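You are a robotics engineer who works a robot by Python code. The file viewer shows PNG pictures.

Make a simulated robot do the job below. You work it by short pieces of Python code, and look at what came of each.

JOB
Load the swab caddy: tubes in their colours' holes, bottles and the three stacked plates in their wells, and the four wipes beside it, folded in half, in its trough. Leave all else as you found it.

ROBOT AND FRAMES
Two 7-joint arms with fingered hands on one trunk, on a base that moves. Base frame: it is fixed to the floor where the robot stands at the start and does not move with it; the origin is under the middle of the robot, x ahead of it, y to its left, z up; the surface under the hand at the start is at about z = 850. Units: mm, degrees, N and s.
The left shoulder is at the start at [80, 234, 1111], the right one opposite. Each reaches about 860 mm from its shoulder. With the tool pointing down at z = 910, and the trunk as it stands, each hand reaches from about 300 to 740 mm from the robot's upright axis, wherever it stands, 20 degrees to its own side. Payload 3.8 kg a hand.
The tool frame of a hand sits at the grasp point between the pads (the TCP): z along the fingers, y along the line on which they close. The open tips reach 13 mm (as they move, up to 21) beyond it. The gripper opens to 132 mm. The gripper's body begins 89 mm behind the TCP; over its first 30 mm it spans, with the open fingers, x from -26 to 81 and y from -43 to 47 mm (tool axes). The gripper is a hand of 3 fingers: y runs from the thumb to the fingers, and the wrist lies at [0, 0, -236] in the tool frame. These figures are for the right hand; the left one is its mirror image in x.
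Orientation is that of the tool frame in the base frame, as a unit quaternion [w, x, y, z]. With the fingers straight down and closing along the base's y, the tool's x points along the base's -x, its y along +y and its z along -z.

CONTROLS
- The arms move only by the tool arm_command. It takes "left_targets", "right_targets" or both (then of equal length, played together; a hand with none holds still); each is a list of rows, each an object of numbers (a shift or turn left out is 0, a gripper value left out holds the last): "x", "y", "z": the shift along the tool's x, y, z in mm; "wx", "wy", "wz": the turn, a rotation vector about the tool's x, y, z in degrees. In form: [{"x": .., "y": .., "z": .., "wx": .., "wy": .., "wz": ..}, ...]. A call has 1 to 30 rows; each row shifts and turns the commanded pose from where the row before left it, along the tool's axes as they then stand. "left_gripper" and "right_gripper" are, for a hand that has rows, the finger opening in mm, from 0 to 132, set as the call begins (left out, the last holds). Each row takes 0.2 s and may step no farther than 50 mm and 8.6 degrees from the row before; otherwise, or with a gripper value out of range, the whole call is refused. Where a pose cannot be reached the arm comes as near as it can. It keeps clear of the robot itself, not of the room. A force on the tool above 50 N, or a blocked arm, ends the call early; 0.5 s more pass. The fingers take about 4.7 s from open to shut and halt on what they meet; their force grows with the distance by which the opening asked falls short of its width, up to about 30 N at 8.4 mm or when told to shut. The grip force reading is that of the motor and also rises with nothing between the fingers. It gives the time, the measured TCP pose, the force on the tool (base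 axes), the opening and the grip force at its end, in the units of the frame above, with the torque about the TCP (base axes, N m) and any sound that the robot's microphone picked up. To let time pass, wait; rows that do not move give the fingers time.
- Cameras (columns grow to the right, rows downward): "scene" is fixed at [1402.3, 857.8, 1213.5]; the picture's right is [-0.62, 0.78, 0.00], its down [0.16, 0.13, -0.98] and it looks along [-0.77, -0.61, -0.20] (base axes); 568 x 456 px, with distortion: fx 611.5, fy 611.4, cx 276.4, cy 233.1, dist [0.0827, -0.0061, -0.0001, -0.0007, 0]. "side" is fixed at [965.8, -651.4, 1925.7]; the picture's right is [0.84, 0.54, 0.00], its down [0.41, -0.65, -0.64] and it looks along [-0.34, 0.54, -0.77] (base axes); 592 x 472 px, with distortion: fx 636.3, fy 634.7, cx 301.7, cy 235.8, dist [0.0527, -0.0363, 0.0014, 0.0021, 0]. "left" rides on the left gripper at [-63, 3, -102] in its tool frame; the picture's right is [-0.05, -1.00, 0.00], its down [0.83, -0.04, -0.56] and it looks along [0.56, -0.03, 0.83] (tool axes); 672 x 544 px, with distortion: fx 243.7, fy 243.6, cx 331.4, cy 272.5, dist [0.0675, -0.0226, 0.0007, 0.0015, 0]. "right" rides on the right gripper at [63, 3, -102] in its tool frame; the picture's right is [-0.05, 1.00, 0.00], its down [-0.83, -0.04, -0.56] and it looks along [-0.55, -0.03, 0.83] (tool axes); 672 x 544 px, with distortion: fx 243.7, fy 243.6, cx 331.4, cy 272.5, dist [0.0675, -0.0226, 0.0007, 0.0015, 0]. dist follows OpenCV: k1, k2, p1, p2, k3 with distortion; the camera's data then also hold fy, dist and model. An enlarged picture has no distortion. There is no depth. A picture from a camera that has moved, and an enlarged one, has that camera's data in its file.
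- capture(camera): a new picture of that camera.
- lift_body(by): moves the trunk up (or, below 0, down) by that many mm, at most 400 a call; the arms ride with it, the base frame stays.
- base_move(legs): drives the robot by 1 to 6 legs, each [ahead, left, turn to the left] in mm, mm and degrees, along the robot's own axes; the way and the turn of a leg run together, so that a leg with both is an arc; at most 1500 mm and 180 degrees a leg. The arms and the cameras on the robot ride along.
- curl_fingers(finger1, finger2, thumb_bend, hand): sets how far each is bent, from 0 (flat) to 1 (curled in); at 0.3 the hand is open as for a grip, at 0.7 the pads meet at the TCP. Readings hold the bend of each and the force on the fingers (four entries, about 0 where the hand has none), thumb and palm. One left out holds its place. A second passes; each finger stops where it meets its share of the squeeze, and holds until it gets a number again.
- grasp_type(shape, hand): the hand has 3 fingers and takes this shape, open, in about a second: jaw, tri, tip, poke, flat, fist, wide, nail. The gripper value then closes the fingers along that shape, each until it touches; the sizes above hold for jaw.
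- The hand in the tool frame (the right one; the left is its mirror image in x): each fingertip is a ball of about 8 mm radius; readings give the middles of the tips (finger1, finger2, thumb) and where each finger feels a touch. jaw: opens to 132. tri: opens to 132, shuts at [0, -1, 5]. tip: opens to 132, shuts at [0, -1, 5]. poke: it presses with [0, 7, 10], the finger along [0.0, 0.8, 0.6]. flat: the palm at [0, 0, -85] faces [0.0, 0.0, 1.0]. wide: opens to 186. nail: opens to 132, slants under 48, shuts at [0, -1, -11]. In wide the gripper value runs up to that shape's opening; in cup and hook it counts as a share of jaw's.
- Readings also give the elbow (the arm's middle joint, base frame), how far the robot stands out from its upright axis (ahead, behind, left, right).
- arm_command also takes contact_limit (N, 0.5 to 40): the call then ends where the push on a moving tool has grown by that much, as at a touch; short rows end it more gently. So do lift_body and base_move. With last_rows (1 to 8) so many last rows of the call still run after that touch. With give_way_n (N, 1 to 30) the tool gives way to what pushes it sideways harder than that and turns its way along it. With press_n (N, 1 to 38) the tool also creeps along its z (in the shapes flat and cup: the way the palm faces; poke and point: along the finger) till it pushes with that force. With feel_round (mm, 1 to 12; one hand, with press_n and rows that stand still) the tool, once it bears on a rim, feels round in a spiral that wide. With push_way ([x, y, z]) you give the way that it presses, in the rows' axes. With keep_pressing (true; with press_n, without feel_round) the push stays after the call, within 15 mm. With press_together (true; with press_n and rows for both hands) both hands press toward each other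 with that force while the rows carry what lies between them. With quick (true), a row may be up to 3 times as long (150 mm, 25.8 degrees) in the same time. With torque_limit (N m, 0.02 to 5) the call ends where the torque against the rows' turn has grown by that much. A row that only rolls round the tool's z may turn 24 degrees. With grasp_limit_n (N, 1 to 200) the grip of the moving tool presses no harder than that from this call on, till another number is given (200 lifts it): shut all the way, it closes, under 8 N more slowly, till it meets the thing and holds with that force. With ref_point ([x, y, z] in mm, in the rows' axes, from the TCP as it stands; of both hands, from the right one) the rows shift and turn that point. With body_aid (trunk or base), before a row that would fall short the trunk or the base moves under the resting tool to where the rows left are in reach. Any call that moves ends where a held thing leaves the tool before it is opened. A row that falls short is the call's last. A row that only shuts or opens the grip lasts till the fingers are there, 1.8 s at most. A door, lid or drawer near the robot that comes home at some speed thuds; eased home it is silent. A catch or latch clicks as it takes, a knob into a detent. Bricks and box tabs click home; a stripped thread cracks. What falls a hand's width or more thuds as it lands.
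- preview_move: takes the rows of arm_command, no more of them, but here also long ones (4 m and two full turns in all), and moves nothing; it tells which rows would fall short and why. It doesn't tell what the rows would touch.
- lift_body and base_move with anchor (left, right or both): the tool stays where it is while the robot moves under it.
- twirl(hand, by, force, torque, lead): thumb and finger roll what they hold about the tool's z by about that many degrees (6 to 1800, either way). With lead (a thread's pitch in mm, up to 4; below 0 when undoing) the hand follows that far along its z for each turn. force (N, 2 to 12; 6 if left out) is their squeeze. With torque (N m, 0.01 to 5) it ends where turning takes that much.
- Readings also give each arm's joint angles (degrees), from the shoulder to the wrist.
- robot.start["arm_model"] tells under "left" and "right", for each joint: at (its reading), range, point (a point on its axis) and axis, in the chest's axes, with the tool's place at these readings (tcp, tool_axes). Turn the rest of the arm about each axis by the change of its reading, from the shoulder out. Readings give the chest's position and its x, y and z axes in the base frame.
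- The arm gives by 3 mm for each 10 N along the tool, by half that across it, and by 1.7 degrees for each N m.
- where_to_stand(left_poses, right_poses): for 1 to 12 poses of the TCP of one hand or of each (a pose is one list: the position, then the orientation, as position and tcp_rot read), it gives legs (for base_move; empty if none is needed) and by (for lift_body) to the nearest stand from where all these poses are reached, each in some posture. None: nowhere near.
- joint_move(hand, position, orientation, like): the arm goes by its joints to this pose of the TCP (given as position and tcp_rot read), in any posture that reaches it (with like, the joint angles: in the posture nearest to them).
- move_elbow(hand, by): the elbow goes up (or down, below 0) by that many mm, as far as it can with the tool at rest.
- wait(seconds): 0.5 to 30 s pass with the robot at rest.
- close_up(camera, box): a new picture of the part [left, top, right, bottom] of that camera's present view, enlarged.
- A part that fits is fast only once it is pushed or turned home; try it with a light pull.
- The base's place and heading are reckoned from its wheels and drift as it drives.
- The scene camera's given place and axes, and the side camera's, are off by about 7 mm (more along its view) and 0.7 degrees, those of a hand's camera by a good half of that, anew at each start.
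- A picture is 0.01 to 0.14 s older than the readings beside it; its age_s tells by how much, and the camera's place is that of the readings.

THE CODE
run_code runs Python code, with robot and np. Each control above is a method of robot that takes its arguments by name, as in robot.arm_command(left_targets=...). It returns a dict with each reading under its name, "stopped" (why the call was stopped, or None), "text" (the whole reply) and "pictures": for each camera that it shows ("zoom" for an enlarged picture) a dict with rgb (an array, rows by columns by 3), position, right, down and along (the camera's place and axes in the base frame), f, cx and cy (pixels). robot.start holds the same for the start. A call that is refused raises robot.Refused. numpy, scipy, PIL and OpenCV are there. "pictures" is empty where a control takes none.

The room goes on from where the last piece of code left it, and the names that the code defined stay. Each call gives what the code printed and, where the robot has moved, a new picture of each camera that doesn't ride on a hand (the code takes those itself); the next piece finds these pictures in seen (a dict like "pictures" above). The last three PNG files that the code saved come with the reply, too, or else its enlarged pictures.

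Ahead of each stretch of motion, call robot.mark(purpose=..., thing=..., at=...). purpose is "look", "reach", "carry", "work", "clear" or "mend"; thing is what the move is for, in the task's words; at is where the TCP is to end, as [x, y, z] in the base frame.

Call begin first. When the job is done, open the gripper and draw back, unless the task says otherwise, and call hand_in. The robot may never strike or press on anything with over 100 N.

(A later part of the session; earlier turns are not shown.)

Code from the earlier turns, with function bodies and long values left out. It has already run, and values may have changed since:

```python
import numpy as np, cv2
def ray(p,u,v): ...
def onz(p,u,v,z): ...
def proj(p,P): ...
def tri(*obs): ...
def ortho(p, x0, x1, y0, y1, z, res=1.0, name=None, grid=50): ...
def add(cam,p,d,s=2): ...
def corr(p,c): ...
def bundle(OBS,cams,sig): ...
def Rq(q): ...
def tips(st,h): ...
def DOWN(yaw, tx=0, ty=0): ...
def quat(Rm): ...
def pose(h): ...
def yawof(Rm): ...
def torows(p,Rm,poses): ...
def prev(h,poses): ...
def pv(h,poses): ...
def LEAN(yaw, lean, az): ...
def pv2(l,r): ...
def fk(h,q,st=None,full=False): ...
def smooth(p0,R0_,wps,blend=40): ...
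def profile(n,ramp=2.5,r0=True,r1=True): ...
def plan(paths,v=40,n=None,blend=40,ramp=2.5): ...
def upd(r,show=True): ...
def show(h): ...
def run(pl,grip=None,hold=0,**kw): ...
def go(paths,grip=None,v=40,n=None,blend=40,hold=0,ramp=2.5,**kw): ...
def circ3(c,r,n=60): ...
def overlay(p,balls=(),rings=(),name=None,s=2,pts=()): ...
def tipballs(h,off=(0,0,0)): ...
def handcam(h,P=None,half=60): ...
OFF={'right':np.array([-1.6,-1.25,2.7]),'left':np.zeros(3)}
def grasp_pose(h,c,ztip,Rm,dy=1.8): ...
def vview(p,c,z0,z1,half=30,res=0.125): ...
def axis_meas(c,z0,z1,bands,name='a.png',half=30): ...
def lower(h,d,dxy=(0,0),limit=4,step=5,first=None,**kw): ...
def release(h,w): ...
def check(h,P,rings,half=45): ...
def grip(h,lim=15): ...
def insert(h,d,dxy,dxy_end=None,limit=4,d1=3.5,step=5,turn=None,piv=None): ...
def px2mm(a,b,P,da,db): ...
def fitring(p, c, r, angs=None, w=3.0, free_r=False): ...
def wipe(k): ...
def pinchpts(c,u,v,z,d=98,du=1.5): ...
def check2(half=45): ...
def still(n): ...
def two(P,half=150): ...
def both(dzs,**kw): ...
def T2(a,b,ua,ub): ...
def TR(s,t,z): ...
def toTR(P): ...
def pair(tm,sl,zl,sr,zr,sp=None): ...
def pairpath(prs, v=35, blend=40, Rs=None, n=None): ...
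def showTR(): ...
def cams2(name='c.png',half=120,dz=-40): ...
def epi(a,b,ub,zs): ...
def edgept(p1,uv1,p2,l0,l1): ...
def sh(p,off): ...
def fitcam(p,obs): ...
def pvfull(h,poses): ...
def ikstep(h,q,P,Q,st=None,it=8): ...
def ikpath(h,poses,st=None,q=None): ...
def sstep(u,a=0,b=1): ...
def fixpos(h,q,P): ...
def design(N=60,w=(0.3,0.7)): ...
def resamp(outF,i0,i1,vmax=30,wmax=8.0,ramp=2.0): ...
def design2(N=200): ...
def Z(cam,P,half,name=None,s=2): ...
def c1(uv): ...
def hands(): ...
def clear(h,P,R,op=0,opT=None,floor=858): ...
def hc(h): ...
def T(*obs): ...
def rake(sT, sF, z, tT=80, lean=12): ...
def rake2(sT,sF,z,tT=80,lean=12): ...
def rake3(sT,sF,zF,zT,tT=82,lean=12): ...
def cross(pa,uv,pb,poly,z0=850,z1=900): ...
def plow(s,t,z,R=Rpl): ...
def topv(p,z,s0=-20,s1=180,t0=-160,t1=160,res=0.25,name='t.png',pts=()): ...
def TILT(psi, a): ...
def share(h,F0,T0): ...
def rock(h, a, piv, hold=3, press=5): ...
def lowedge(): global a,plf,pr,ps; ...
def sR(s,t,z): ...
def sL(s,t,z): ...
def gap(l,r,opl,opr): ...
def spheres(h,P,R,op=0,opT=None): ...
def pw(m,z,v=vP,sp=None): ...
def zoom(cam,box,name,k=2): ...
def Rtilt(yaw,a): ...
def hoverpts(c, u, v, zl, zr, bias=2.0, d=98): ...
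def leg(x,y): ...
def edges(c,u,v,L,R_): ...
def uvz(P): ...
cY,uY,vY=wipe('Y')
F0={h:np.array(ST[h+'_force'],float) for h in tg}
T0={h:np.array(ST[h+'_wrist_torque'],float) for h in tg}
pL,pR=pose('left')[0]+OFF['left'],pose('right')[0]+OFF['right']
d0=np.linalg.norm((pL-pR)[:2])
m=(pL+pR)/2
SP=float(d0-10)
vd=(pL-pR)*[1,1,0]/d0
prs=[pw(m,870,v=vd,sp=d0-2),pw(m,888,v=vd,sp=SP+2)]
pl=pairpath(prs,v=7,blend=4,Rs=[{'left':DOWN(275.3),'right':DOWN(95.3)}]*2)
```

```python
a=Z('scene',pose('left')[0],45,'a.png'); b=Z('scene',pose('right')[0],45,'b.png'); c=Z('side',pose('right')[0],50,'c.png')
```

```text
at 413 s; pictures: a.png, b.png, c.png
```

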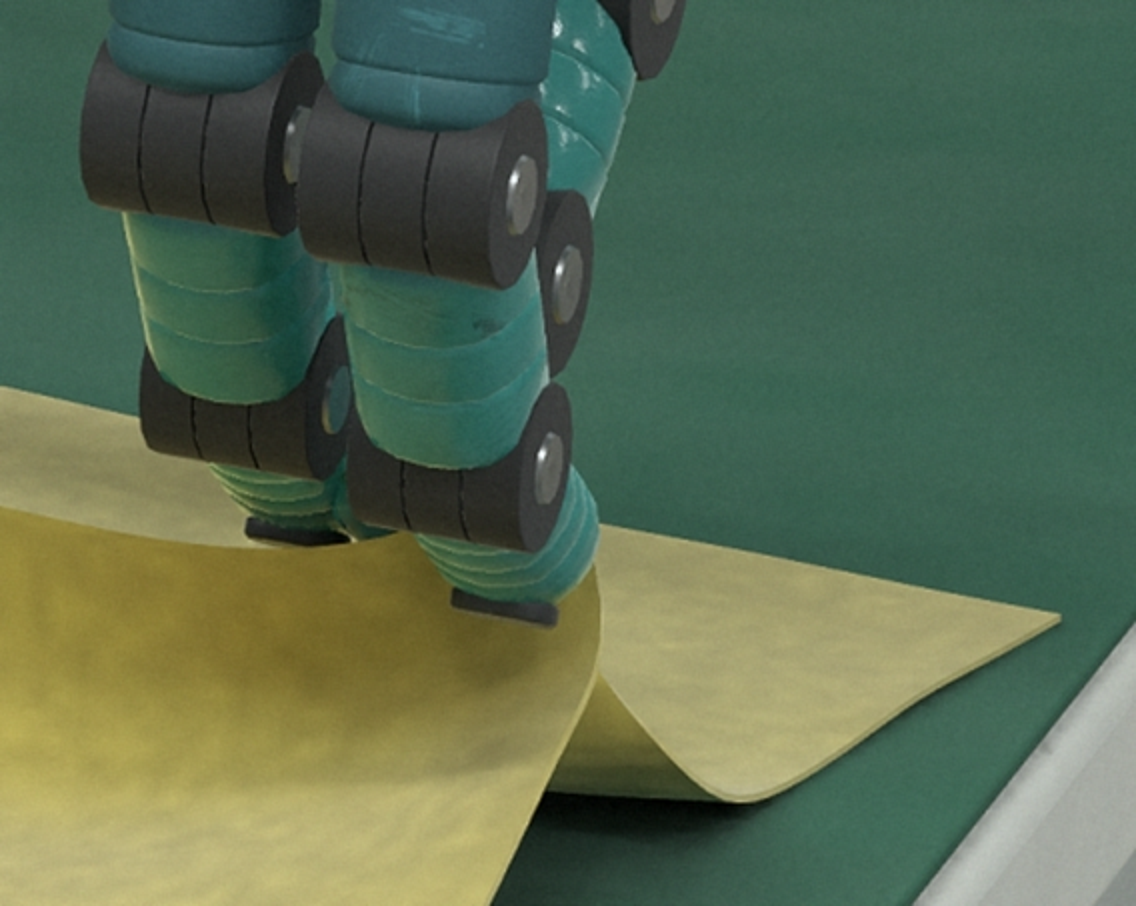

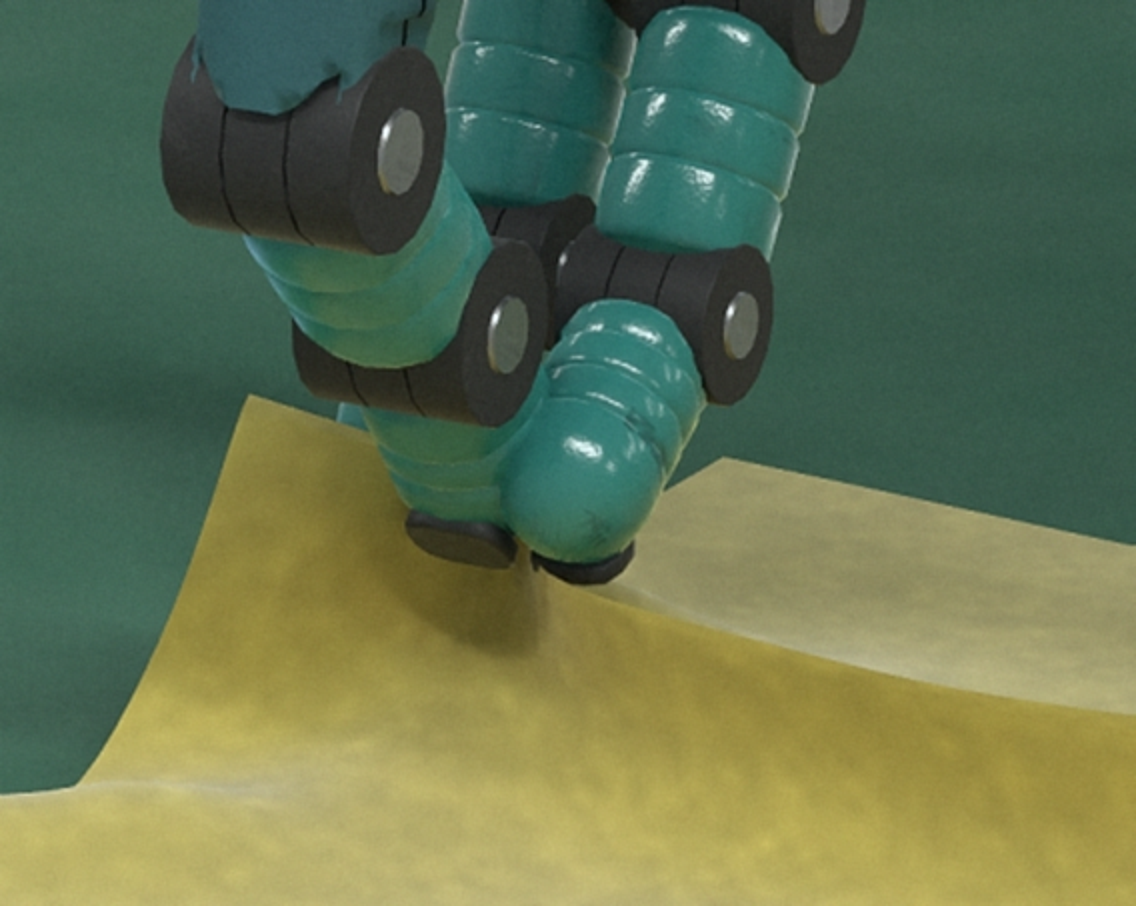

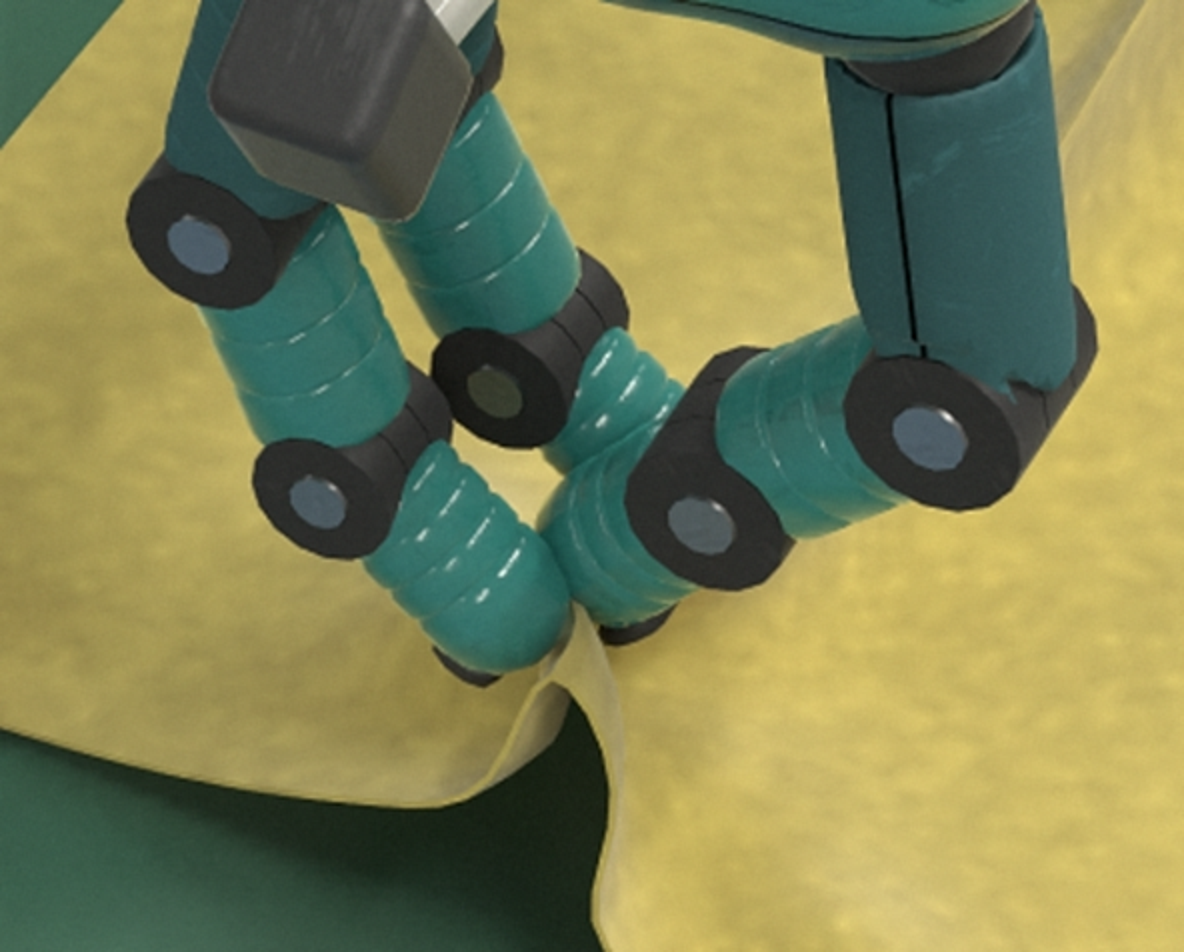

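```python
tg={h:pose(h)[0].copy() for h in('left','right')}; tg['left'][2]=868; tg['right'][2]=865
tg['left']+=2.5*uY+2*vY; tg['right']+=1.5*uY
RYq={'left':DOWN(275.3),'right':DOWN(95.3)}
robot.mark(purpose='mend',thing='yellow wipe',at=[float(x) for x in tg['left']])
r=upd(robot.arm_command(left_targets=[{'z':1.}],right_targets=[{'z':1.}],left_gripper=16,right_gripper=16))
r=run(plan({h:[(tg[h],RYq[h])] for h in tg},v=6))
a=Z('scene',m+[0,0,5],150,'a.png'); ps=hands(); plf,pr=hc('left'),hc('right')
```

```text
t: 413.6 | stopped: None t 413.6
t: 415.3 | stopped: None t 415.3
left pos [505.2 528.1 868.3] yaw -84.3 zaxis [-0.007, 0.001, -1.0] F [0.3, -0.1, 0.5] T [0.01, 0.02, 0.0] w 16.1 gf 0.1 ff [0.0, 0.0, 0.1, 0.0, 0.1, 0.0] 
   tips [[-12.4, 15.9, 5.7], [12.6, 15.3, 5.5], [-0.4, -17.6, 3.8]] q [116.9, 41.6, -96.4, 56.2, 108.7, -79.1, 40.9]
right pos [510.8 334.7 864.9] yaw 95.5 zaxis [-0.006, -0.0, -1.0] F [-0.1, 0.3, 0.0] T [-0.04, -0.01, 0.01] w 15.6 gf 0.0 ff [0.1, 0.0, 0.0, 0.1, 0.0, 0.0] 
   tips [[11.7, 16.2, 4.9], [-11.9, 16.7, 4.5], [-0.1, -17.3, 3.8]] q [117.3, 27.5, -93.3, 44.1, -72.7, 81.7, 35.8]
at 415 s; pictures: scene, side, a.png, l.png, r.png
```

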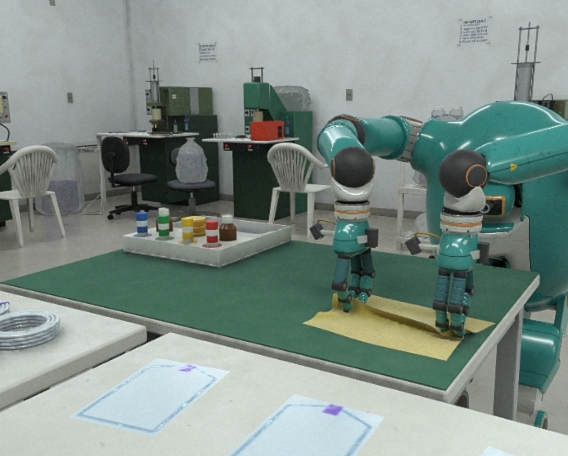

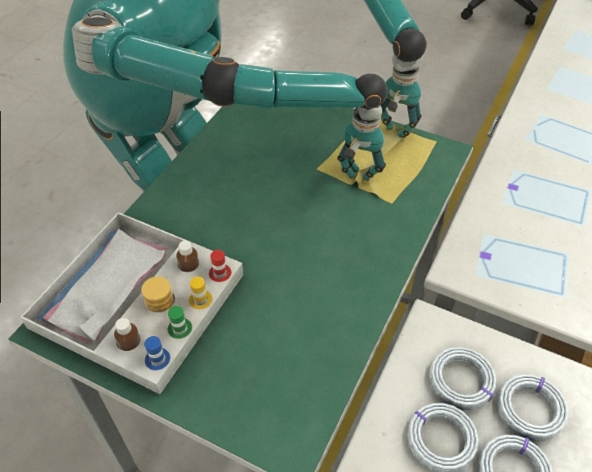

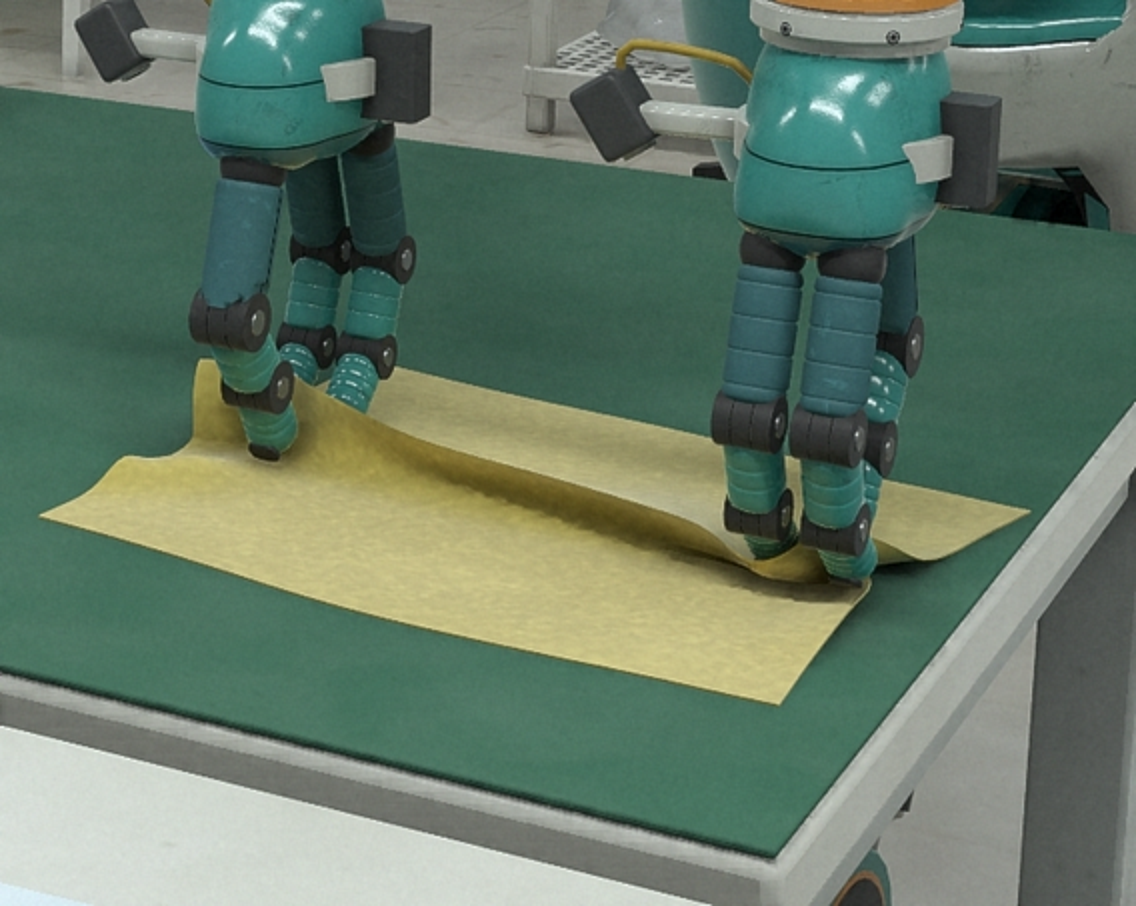

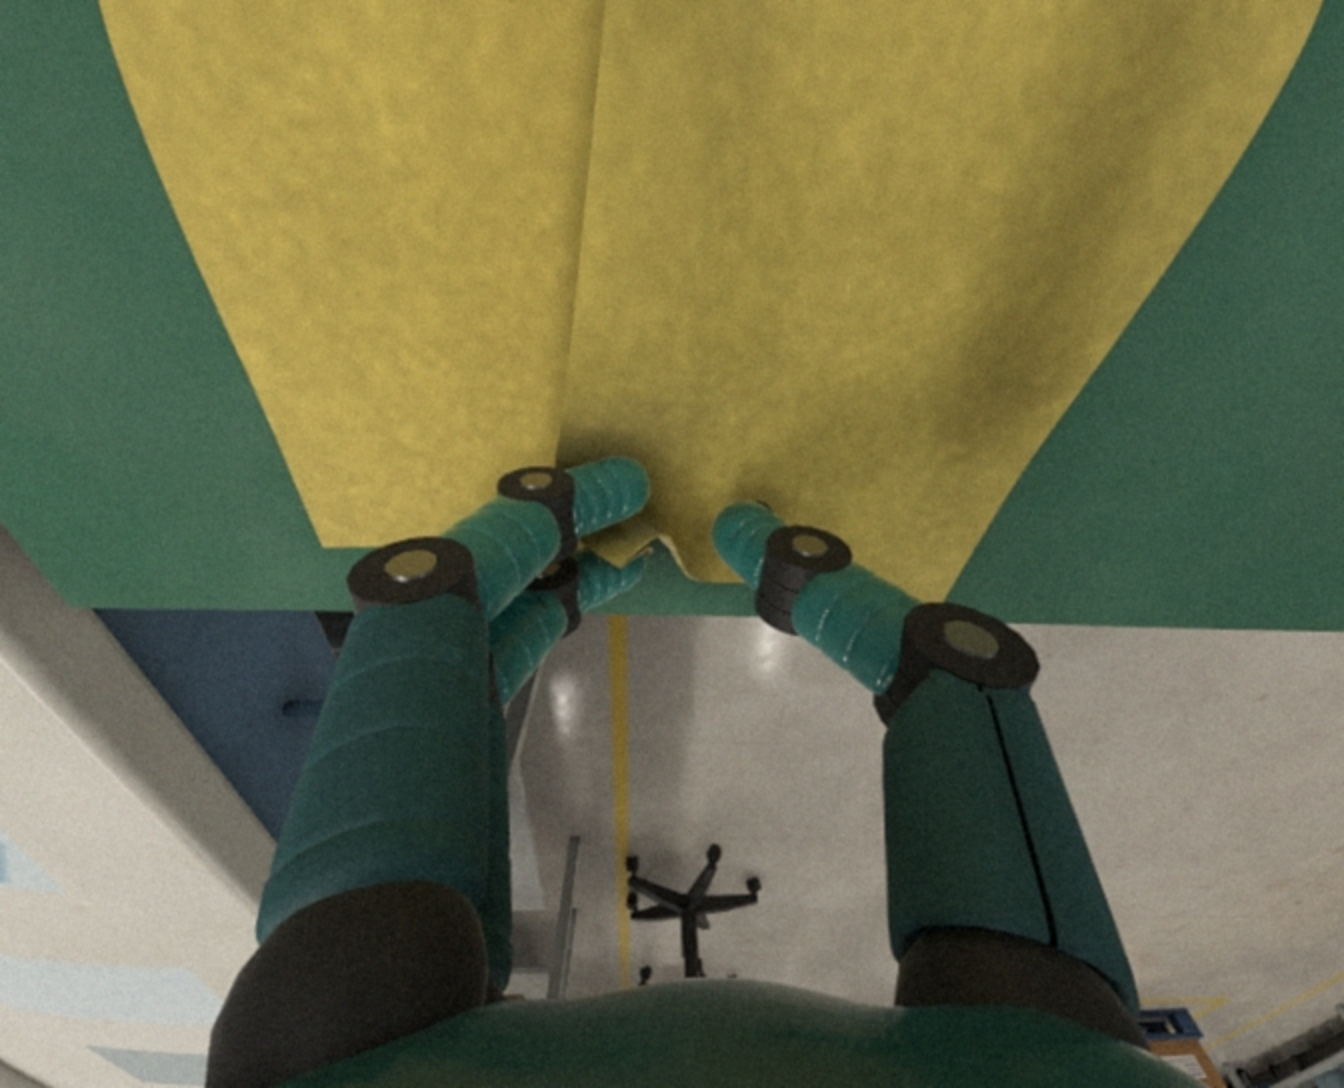

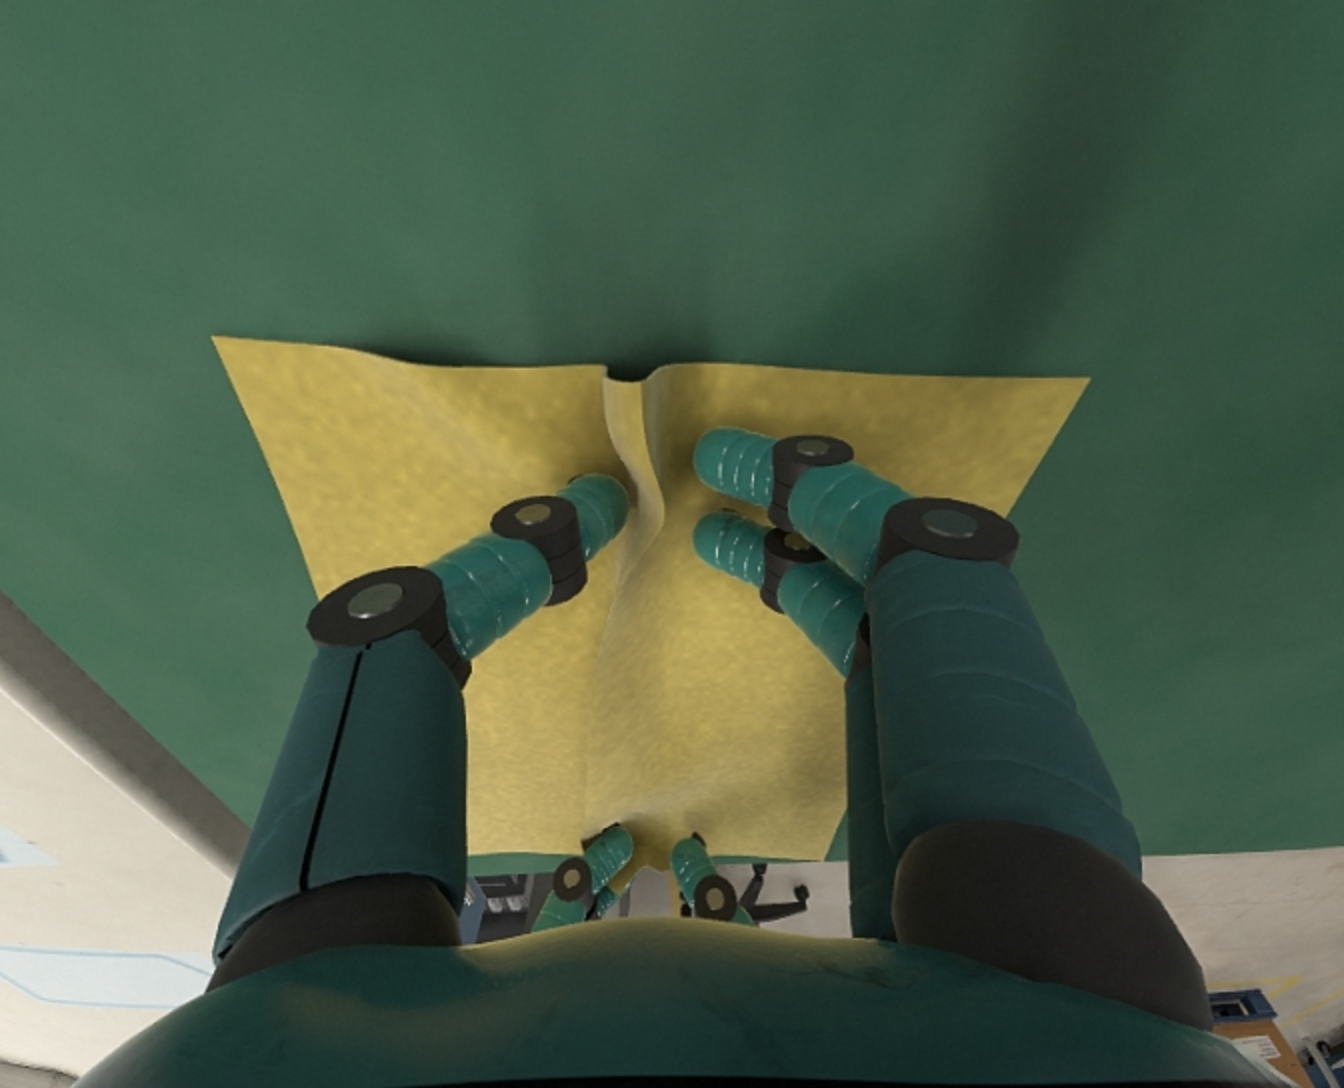

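```python
e2=edges(cY,uY,vY,[(323,547),(940,612)],[(212,337),(1090,378)])
r=upd(robot.arm_command(left_targets=[{'z':-3.},{'z':-6.},{'z':-7.},{'z':-6.},{'z':-2.}],right_targets=[{'y':-1.},{'y':-1.}]+still(3),right_gripper=0,grasp_limit_n=20))
for h in('left','right'): show(h)
a=Z('scene',m+[0,0,5],150,'a.png'); ps=hands(); plf,pr=hc('left'),hc('right')
```

```text
left edge [[104.6, 125.4], [-81.3, 139.8]] len 186.4 mid 11.6 tips [[21.1, 90.7, 861.5], [20.3, 115.7, 861.7], [-12.5, 102.4, 863.6]] mid 4.1
right edge [[89.7, -129.2], [-108.1, -110.5]] len 198.7 mid -9.2 tips [[-24.2, -97.8, 862.6], [-24.8, -74.2, 863.0], [9.3, -85.8, 863.5]] mid -7.6
t: 416.9 | stopped: None t 416.9
left pos [505.5 528.  891.9] yaw -84.3 zaxis [-0.007, -0.002, -1.0] F [-0.3, 0.0, -0.2] T [0.0, -0.05, -0.01] w 16.1 gf 0.1 ff [0.0, 0.0, 0.0, 0.1, 0.0, 0.0] 
   tips [[-12.4, 15.9, 5.7], [12.6, 15.3, 5.5], [-0.4, -17.6, 3.8]] q [118.6, 42.3, -95.3, 56.0, 109.0, -81.6, 40.8]
right pos [512.7 334.8 865.8] yaw 95.5 zaxis [-0.003, -0.0, -1.0] F [0.4, -0.4, 2.3] T [0.0, 0.02, 0.01] w 0.0 gf 20.3 ff [0.0, 0.1, 0.0, 0.1, 0.0, 0.0] 
   tips [[13.2, 5.7, 6.7], [-11.5, 5.7, 7.4], [0.3, -8.3, 5.6]] q [117.4, 27.0, -93.2, 42.9, -72.6, 82.0, 35.2]
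at 417 s; pictures: scene, side, a.png, l.png, r.png
```

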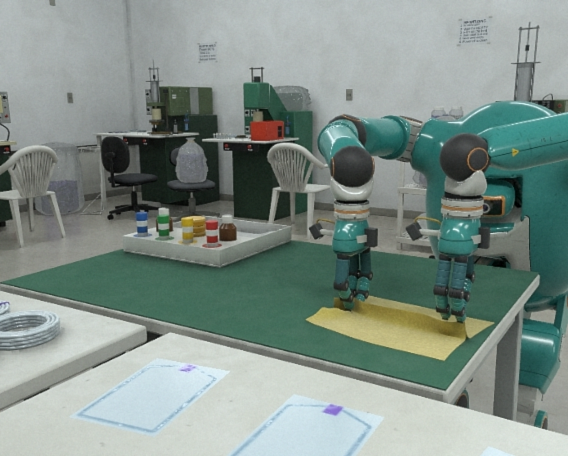

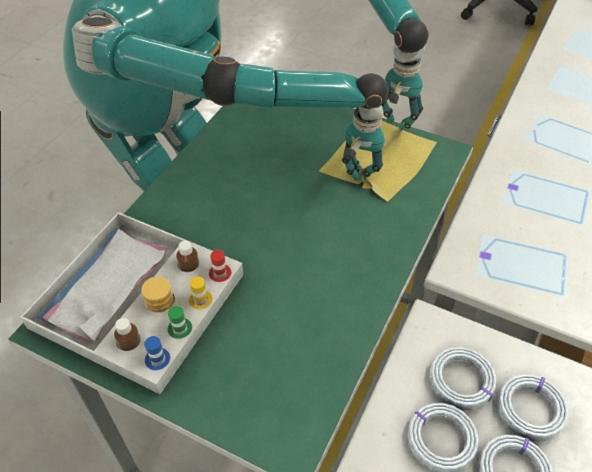

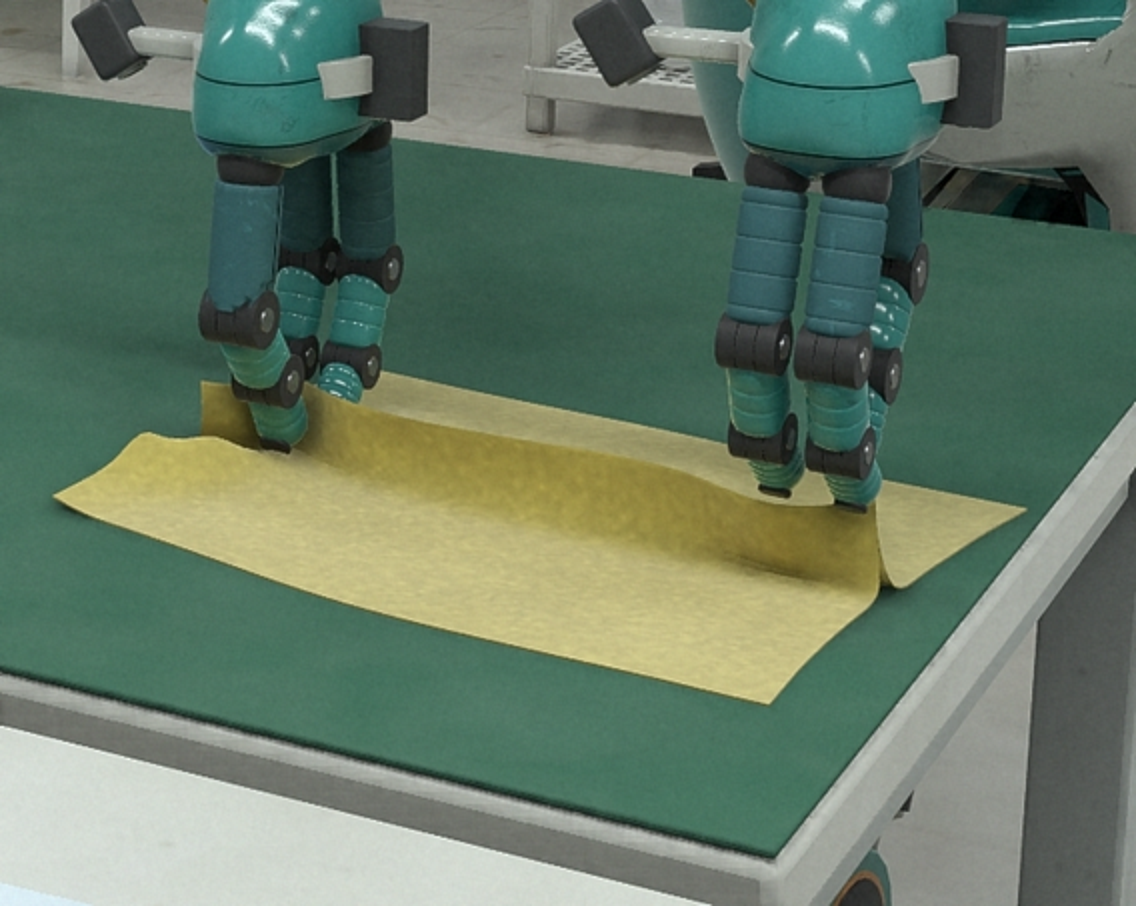

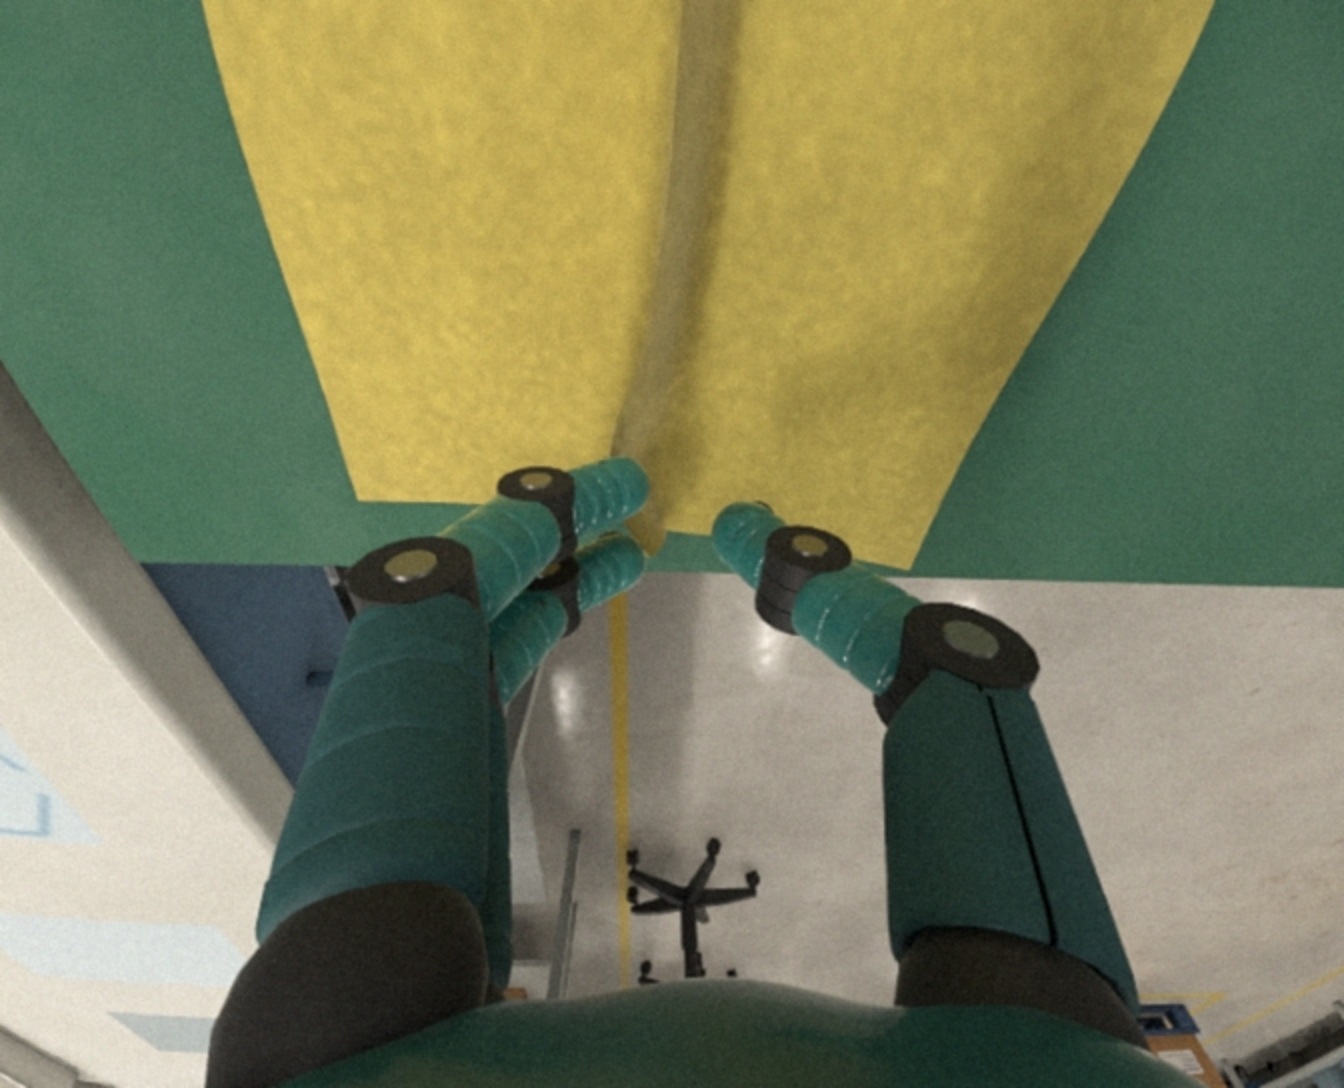

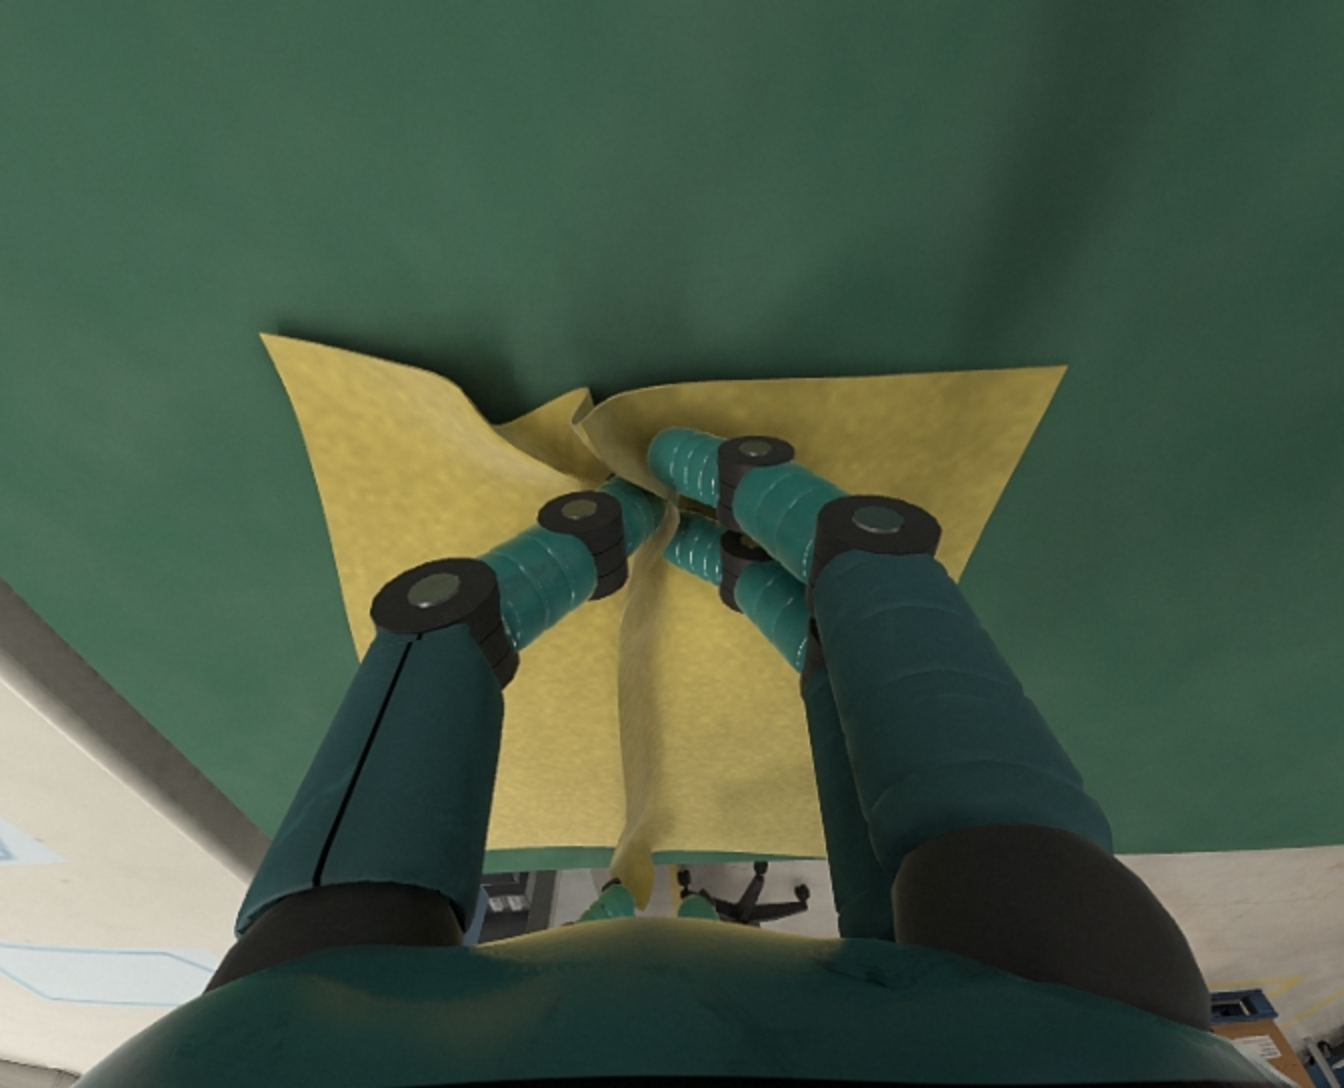

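```python
p0=pose('left')[0]; t1=p0+13*uY+np.array([0,0,3.]); t2=p0+13*uY; t2[2]=868.5
robot.mark(purpose='mend',thing='yellow wipe',at=[float(x) for x in t2])
r=run(plan({'left':[(t1,RYq['left']),(t2,RYq['left'])]},v=6,blend=4),grip={'left':40})
a=Z('scene',pose('left')[0],70,'a.png'); ps=hands(); plf,pr=hc('left'),hc('right')
```

```text
t: 419.1 | stopped: None t 419.1
left pos [518.7 530.2 868.7] yaw -84.6 zaxis [0.001, 0.001, -1.0] F [-0.1, -0.1, 0.0] T [0.02, -0.02, -0.01] w 39.8 gf 0.2 ff [0.0, 0.0, 0.1, 0.0, 0.0, 0.0] 
   tips [[-12.0, 27.3, 5.0], [12.2, 28.0, 6.2], [0.6, -28.7, 4.3]] q [116.4, 39.0, -96.8, 50.2, 109.4, -79.5, 37.3]
at 419 s; pictures: scene, side, a.png, l.png, r.png
```

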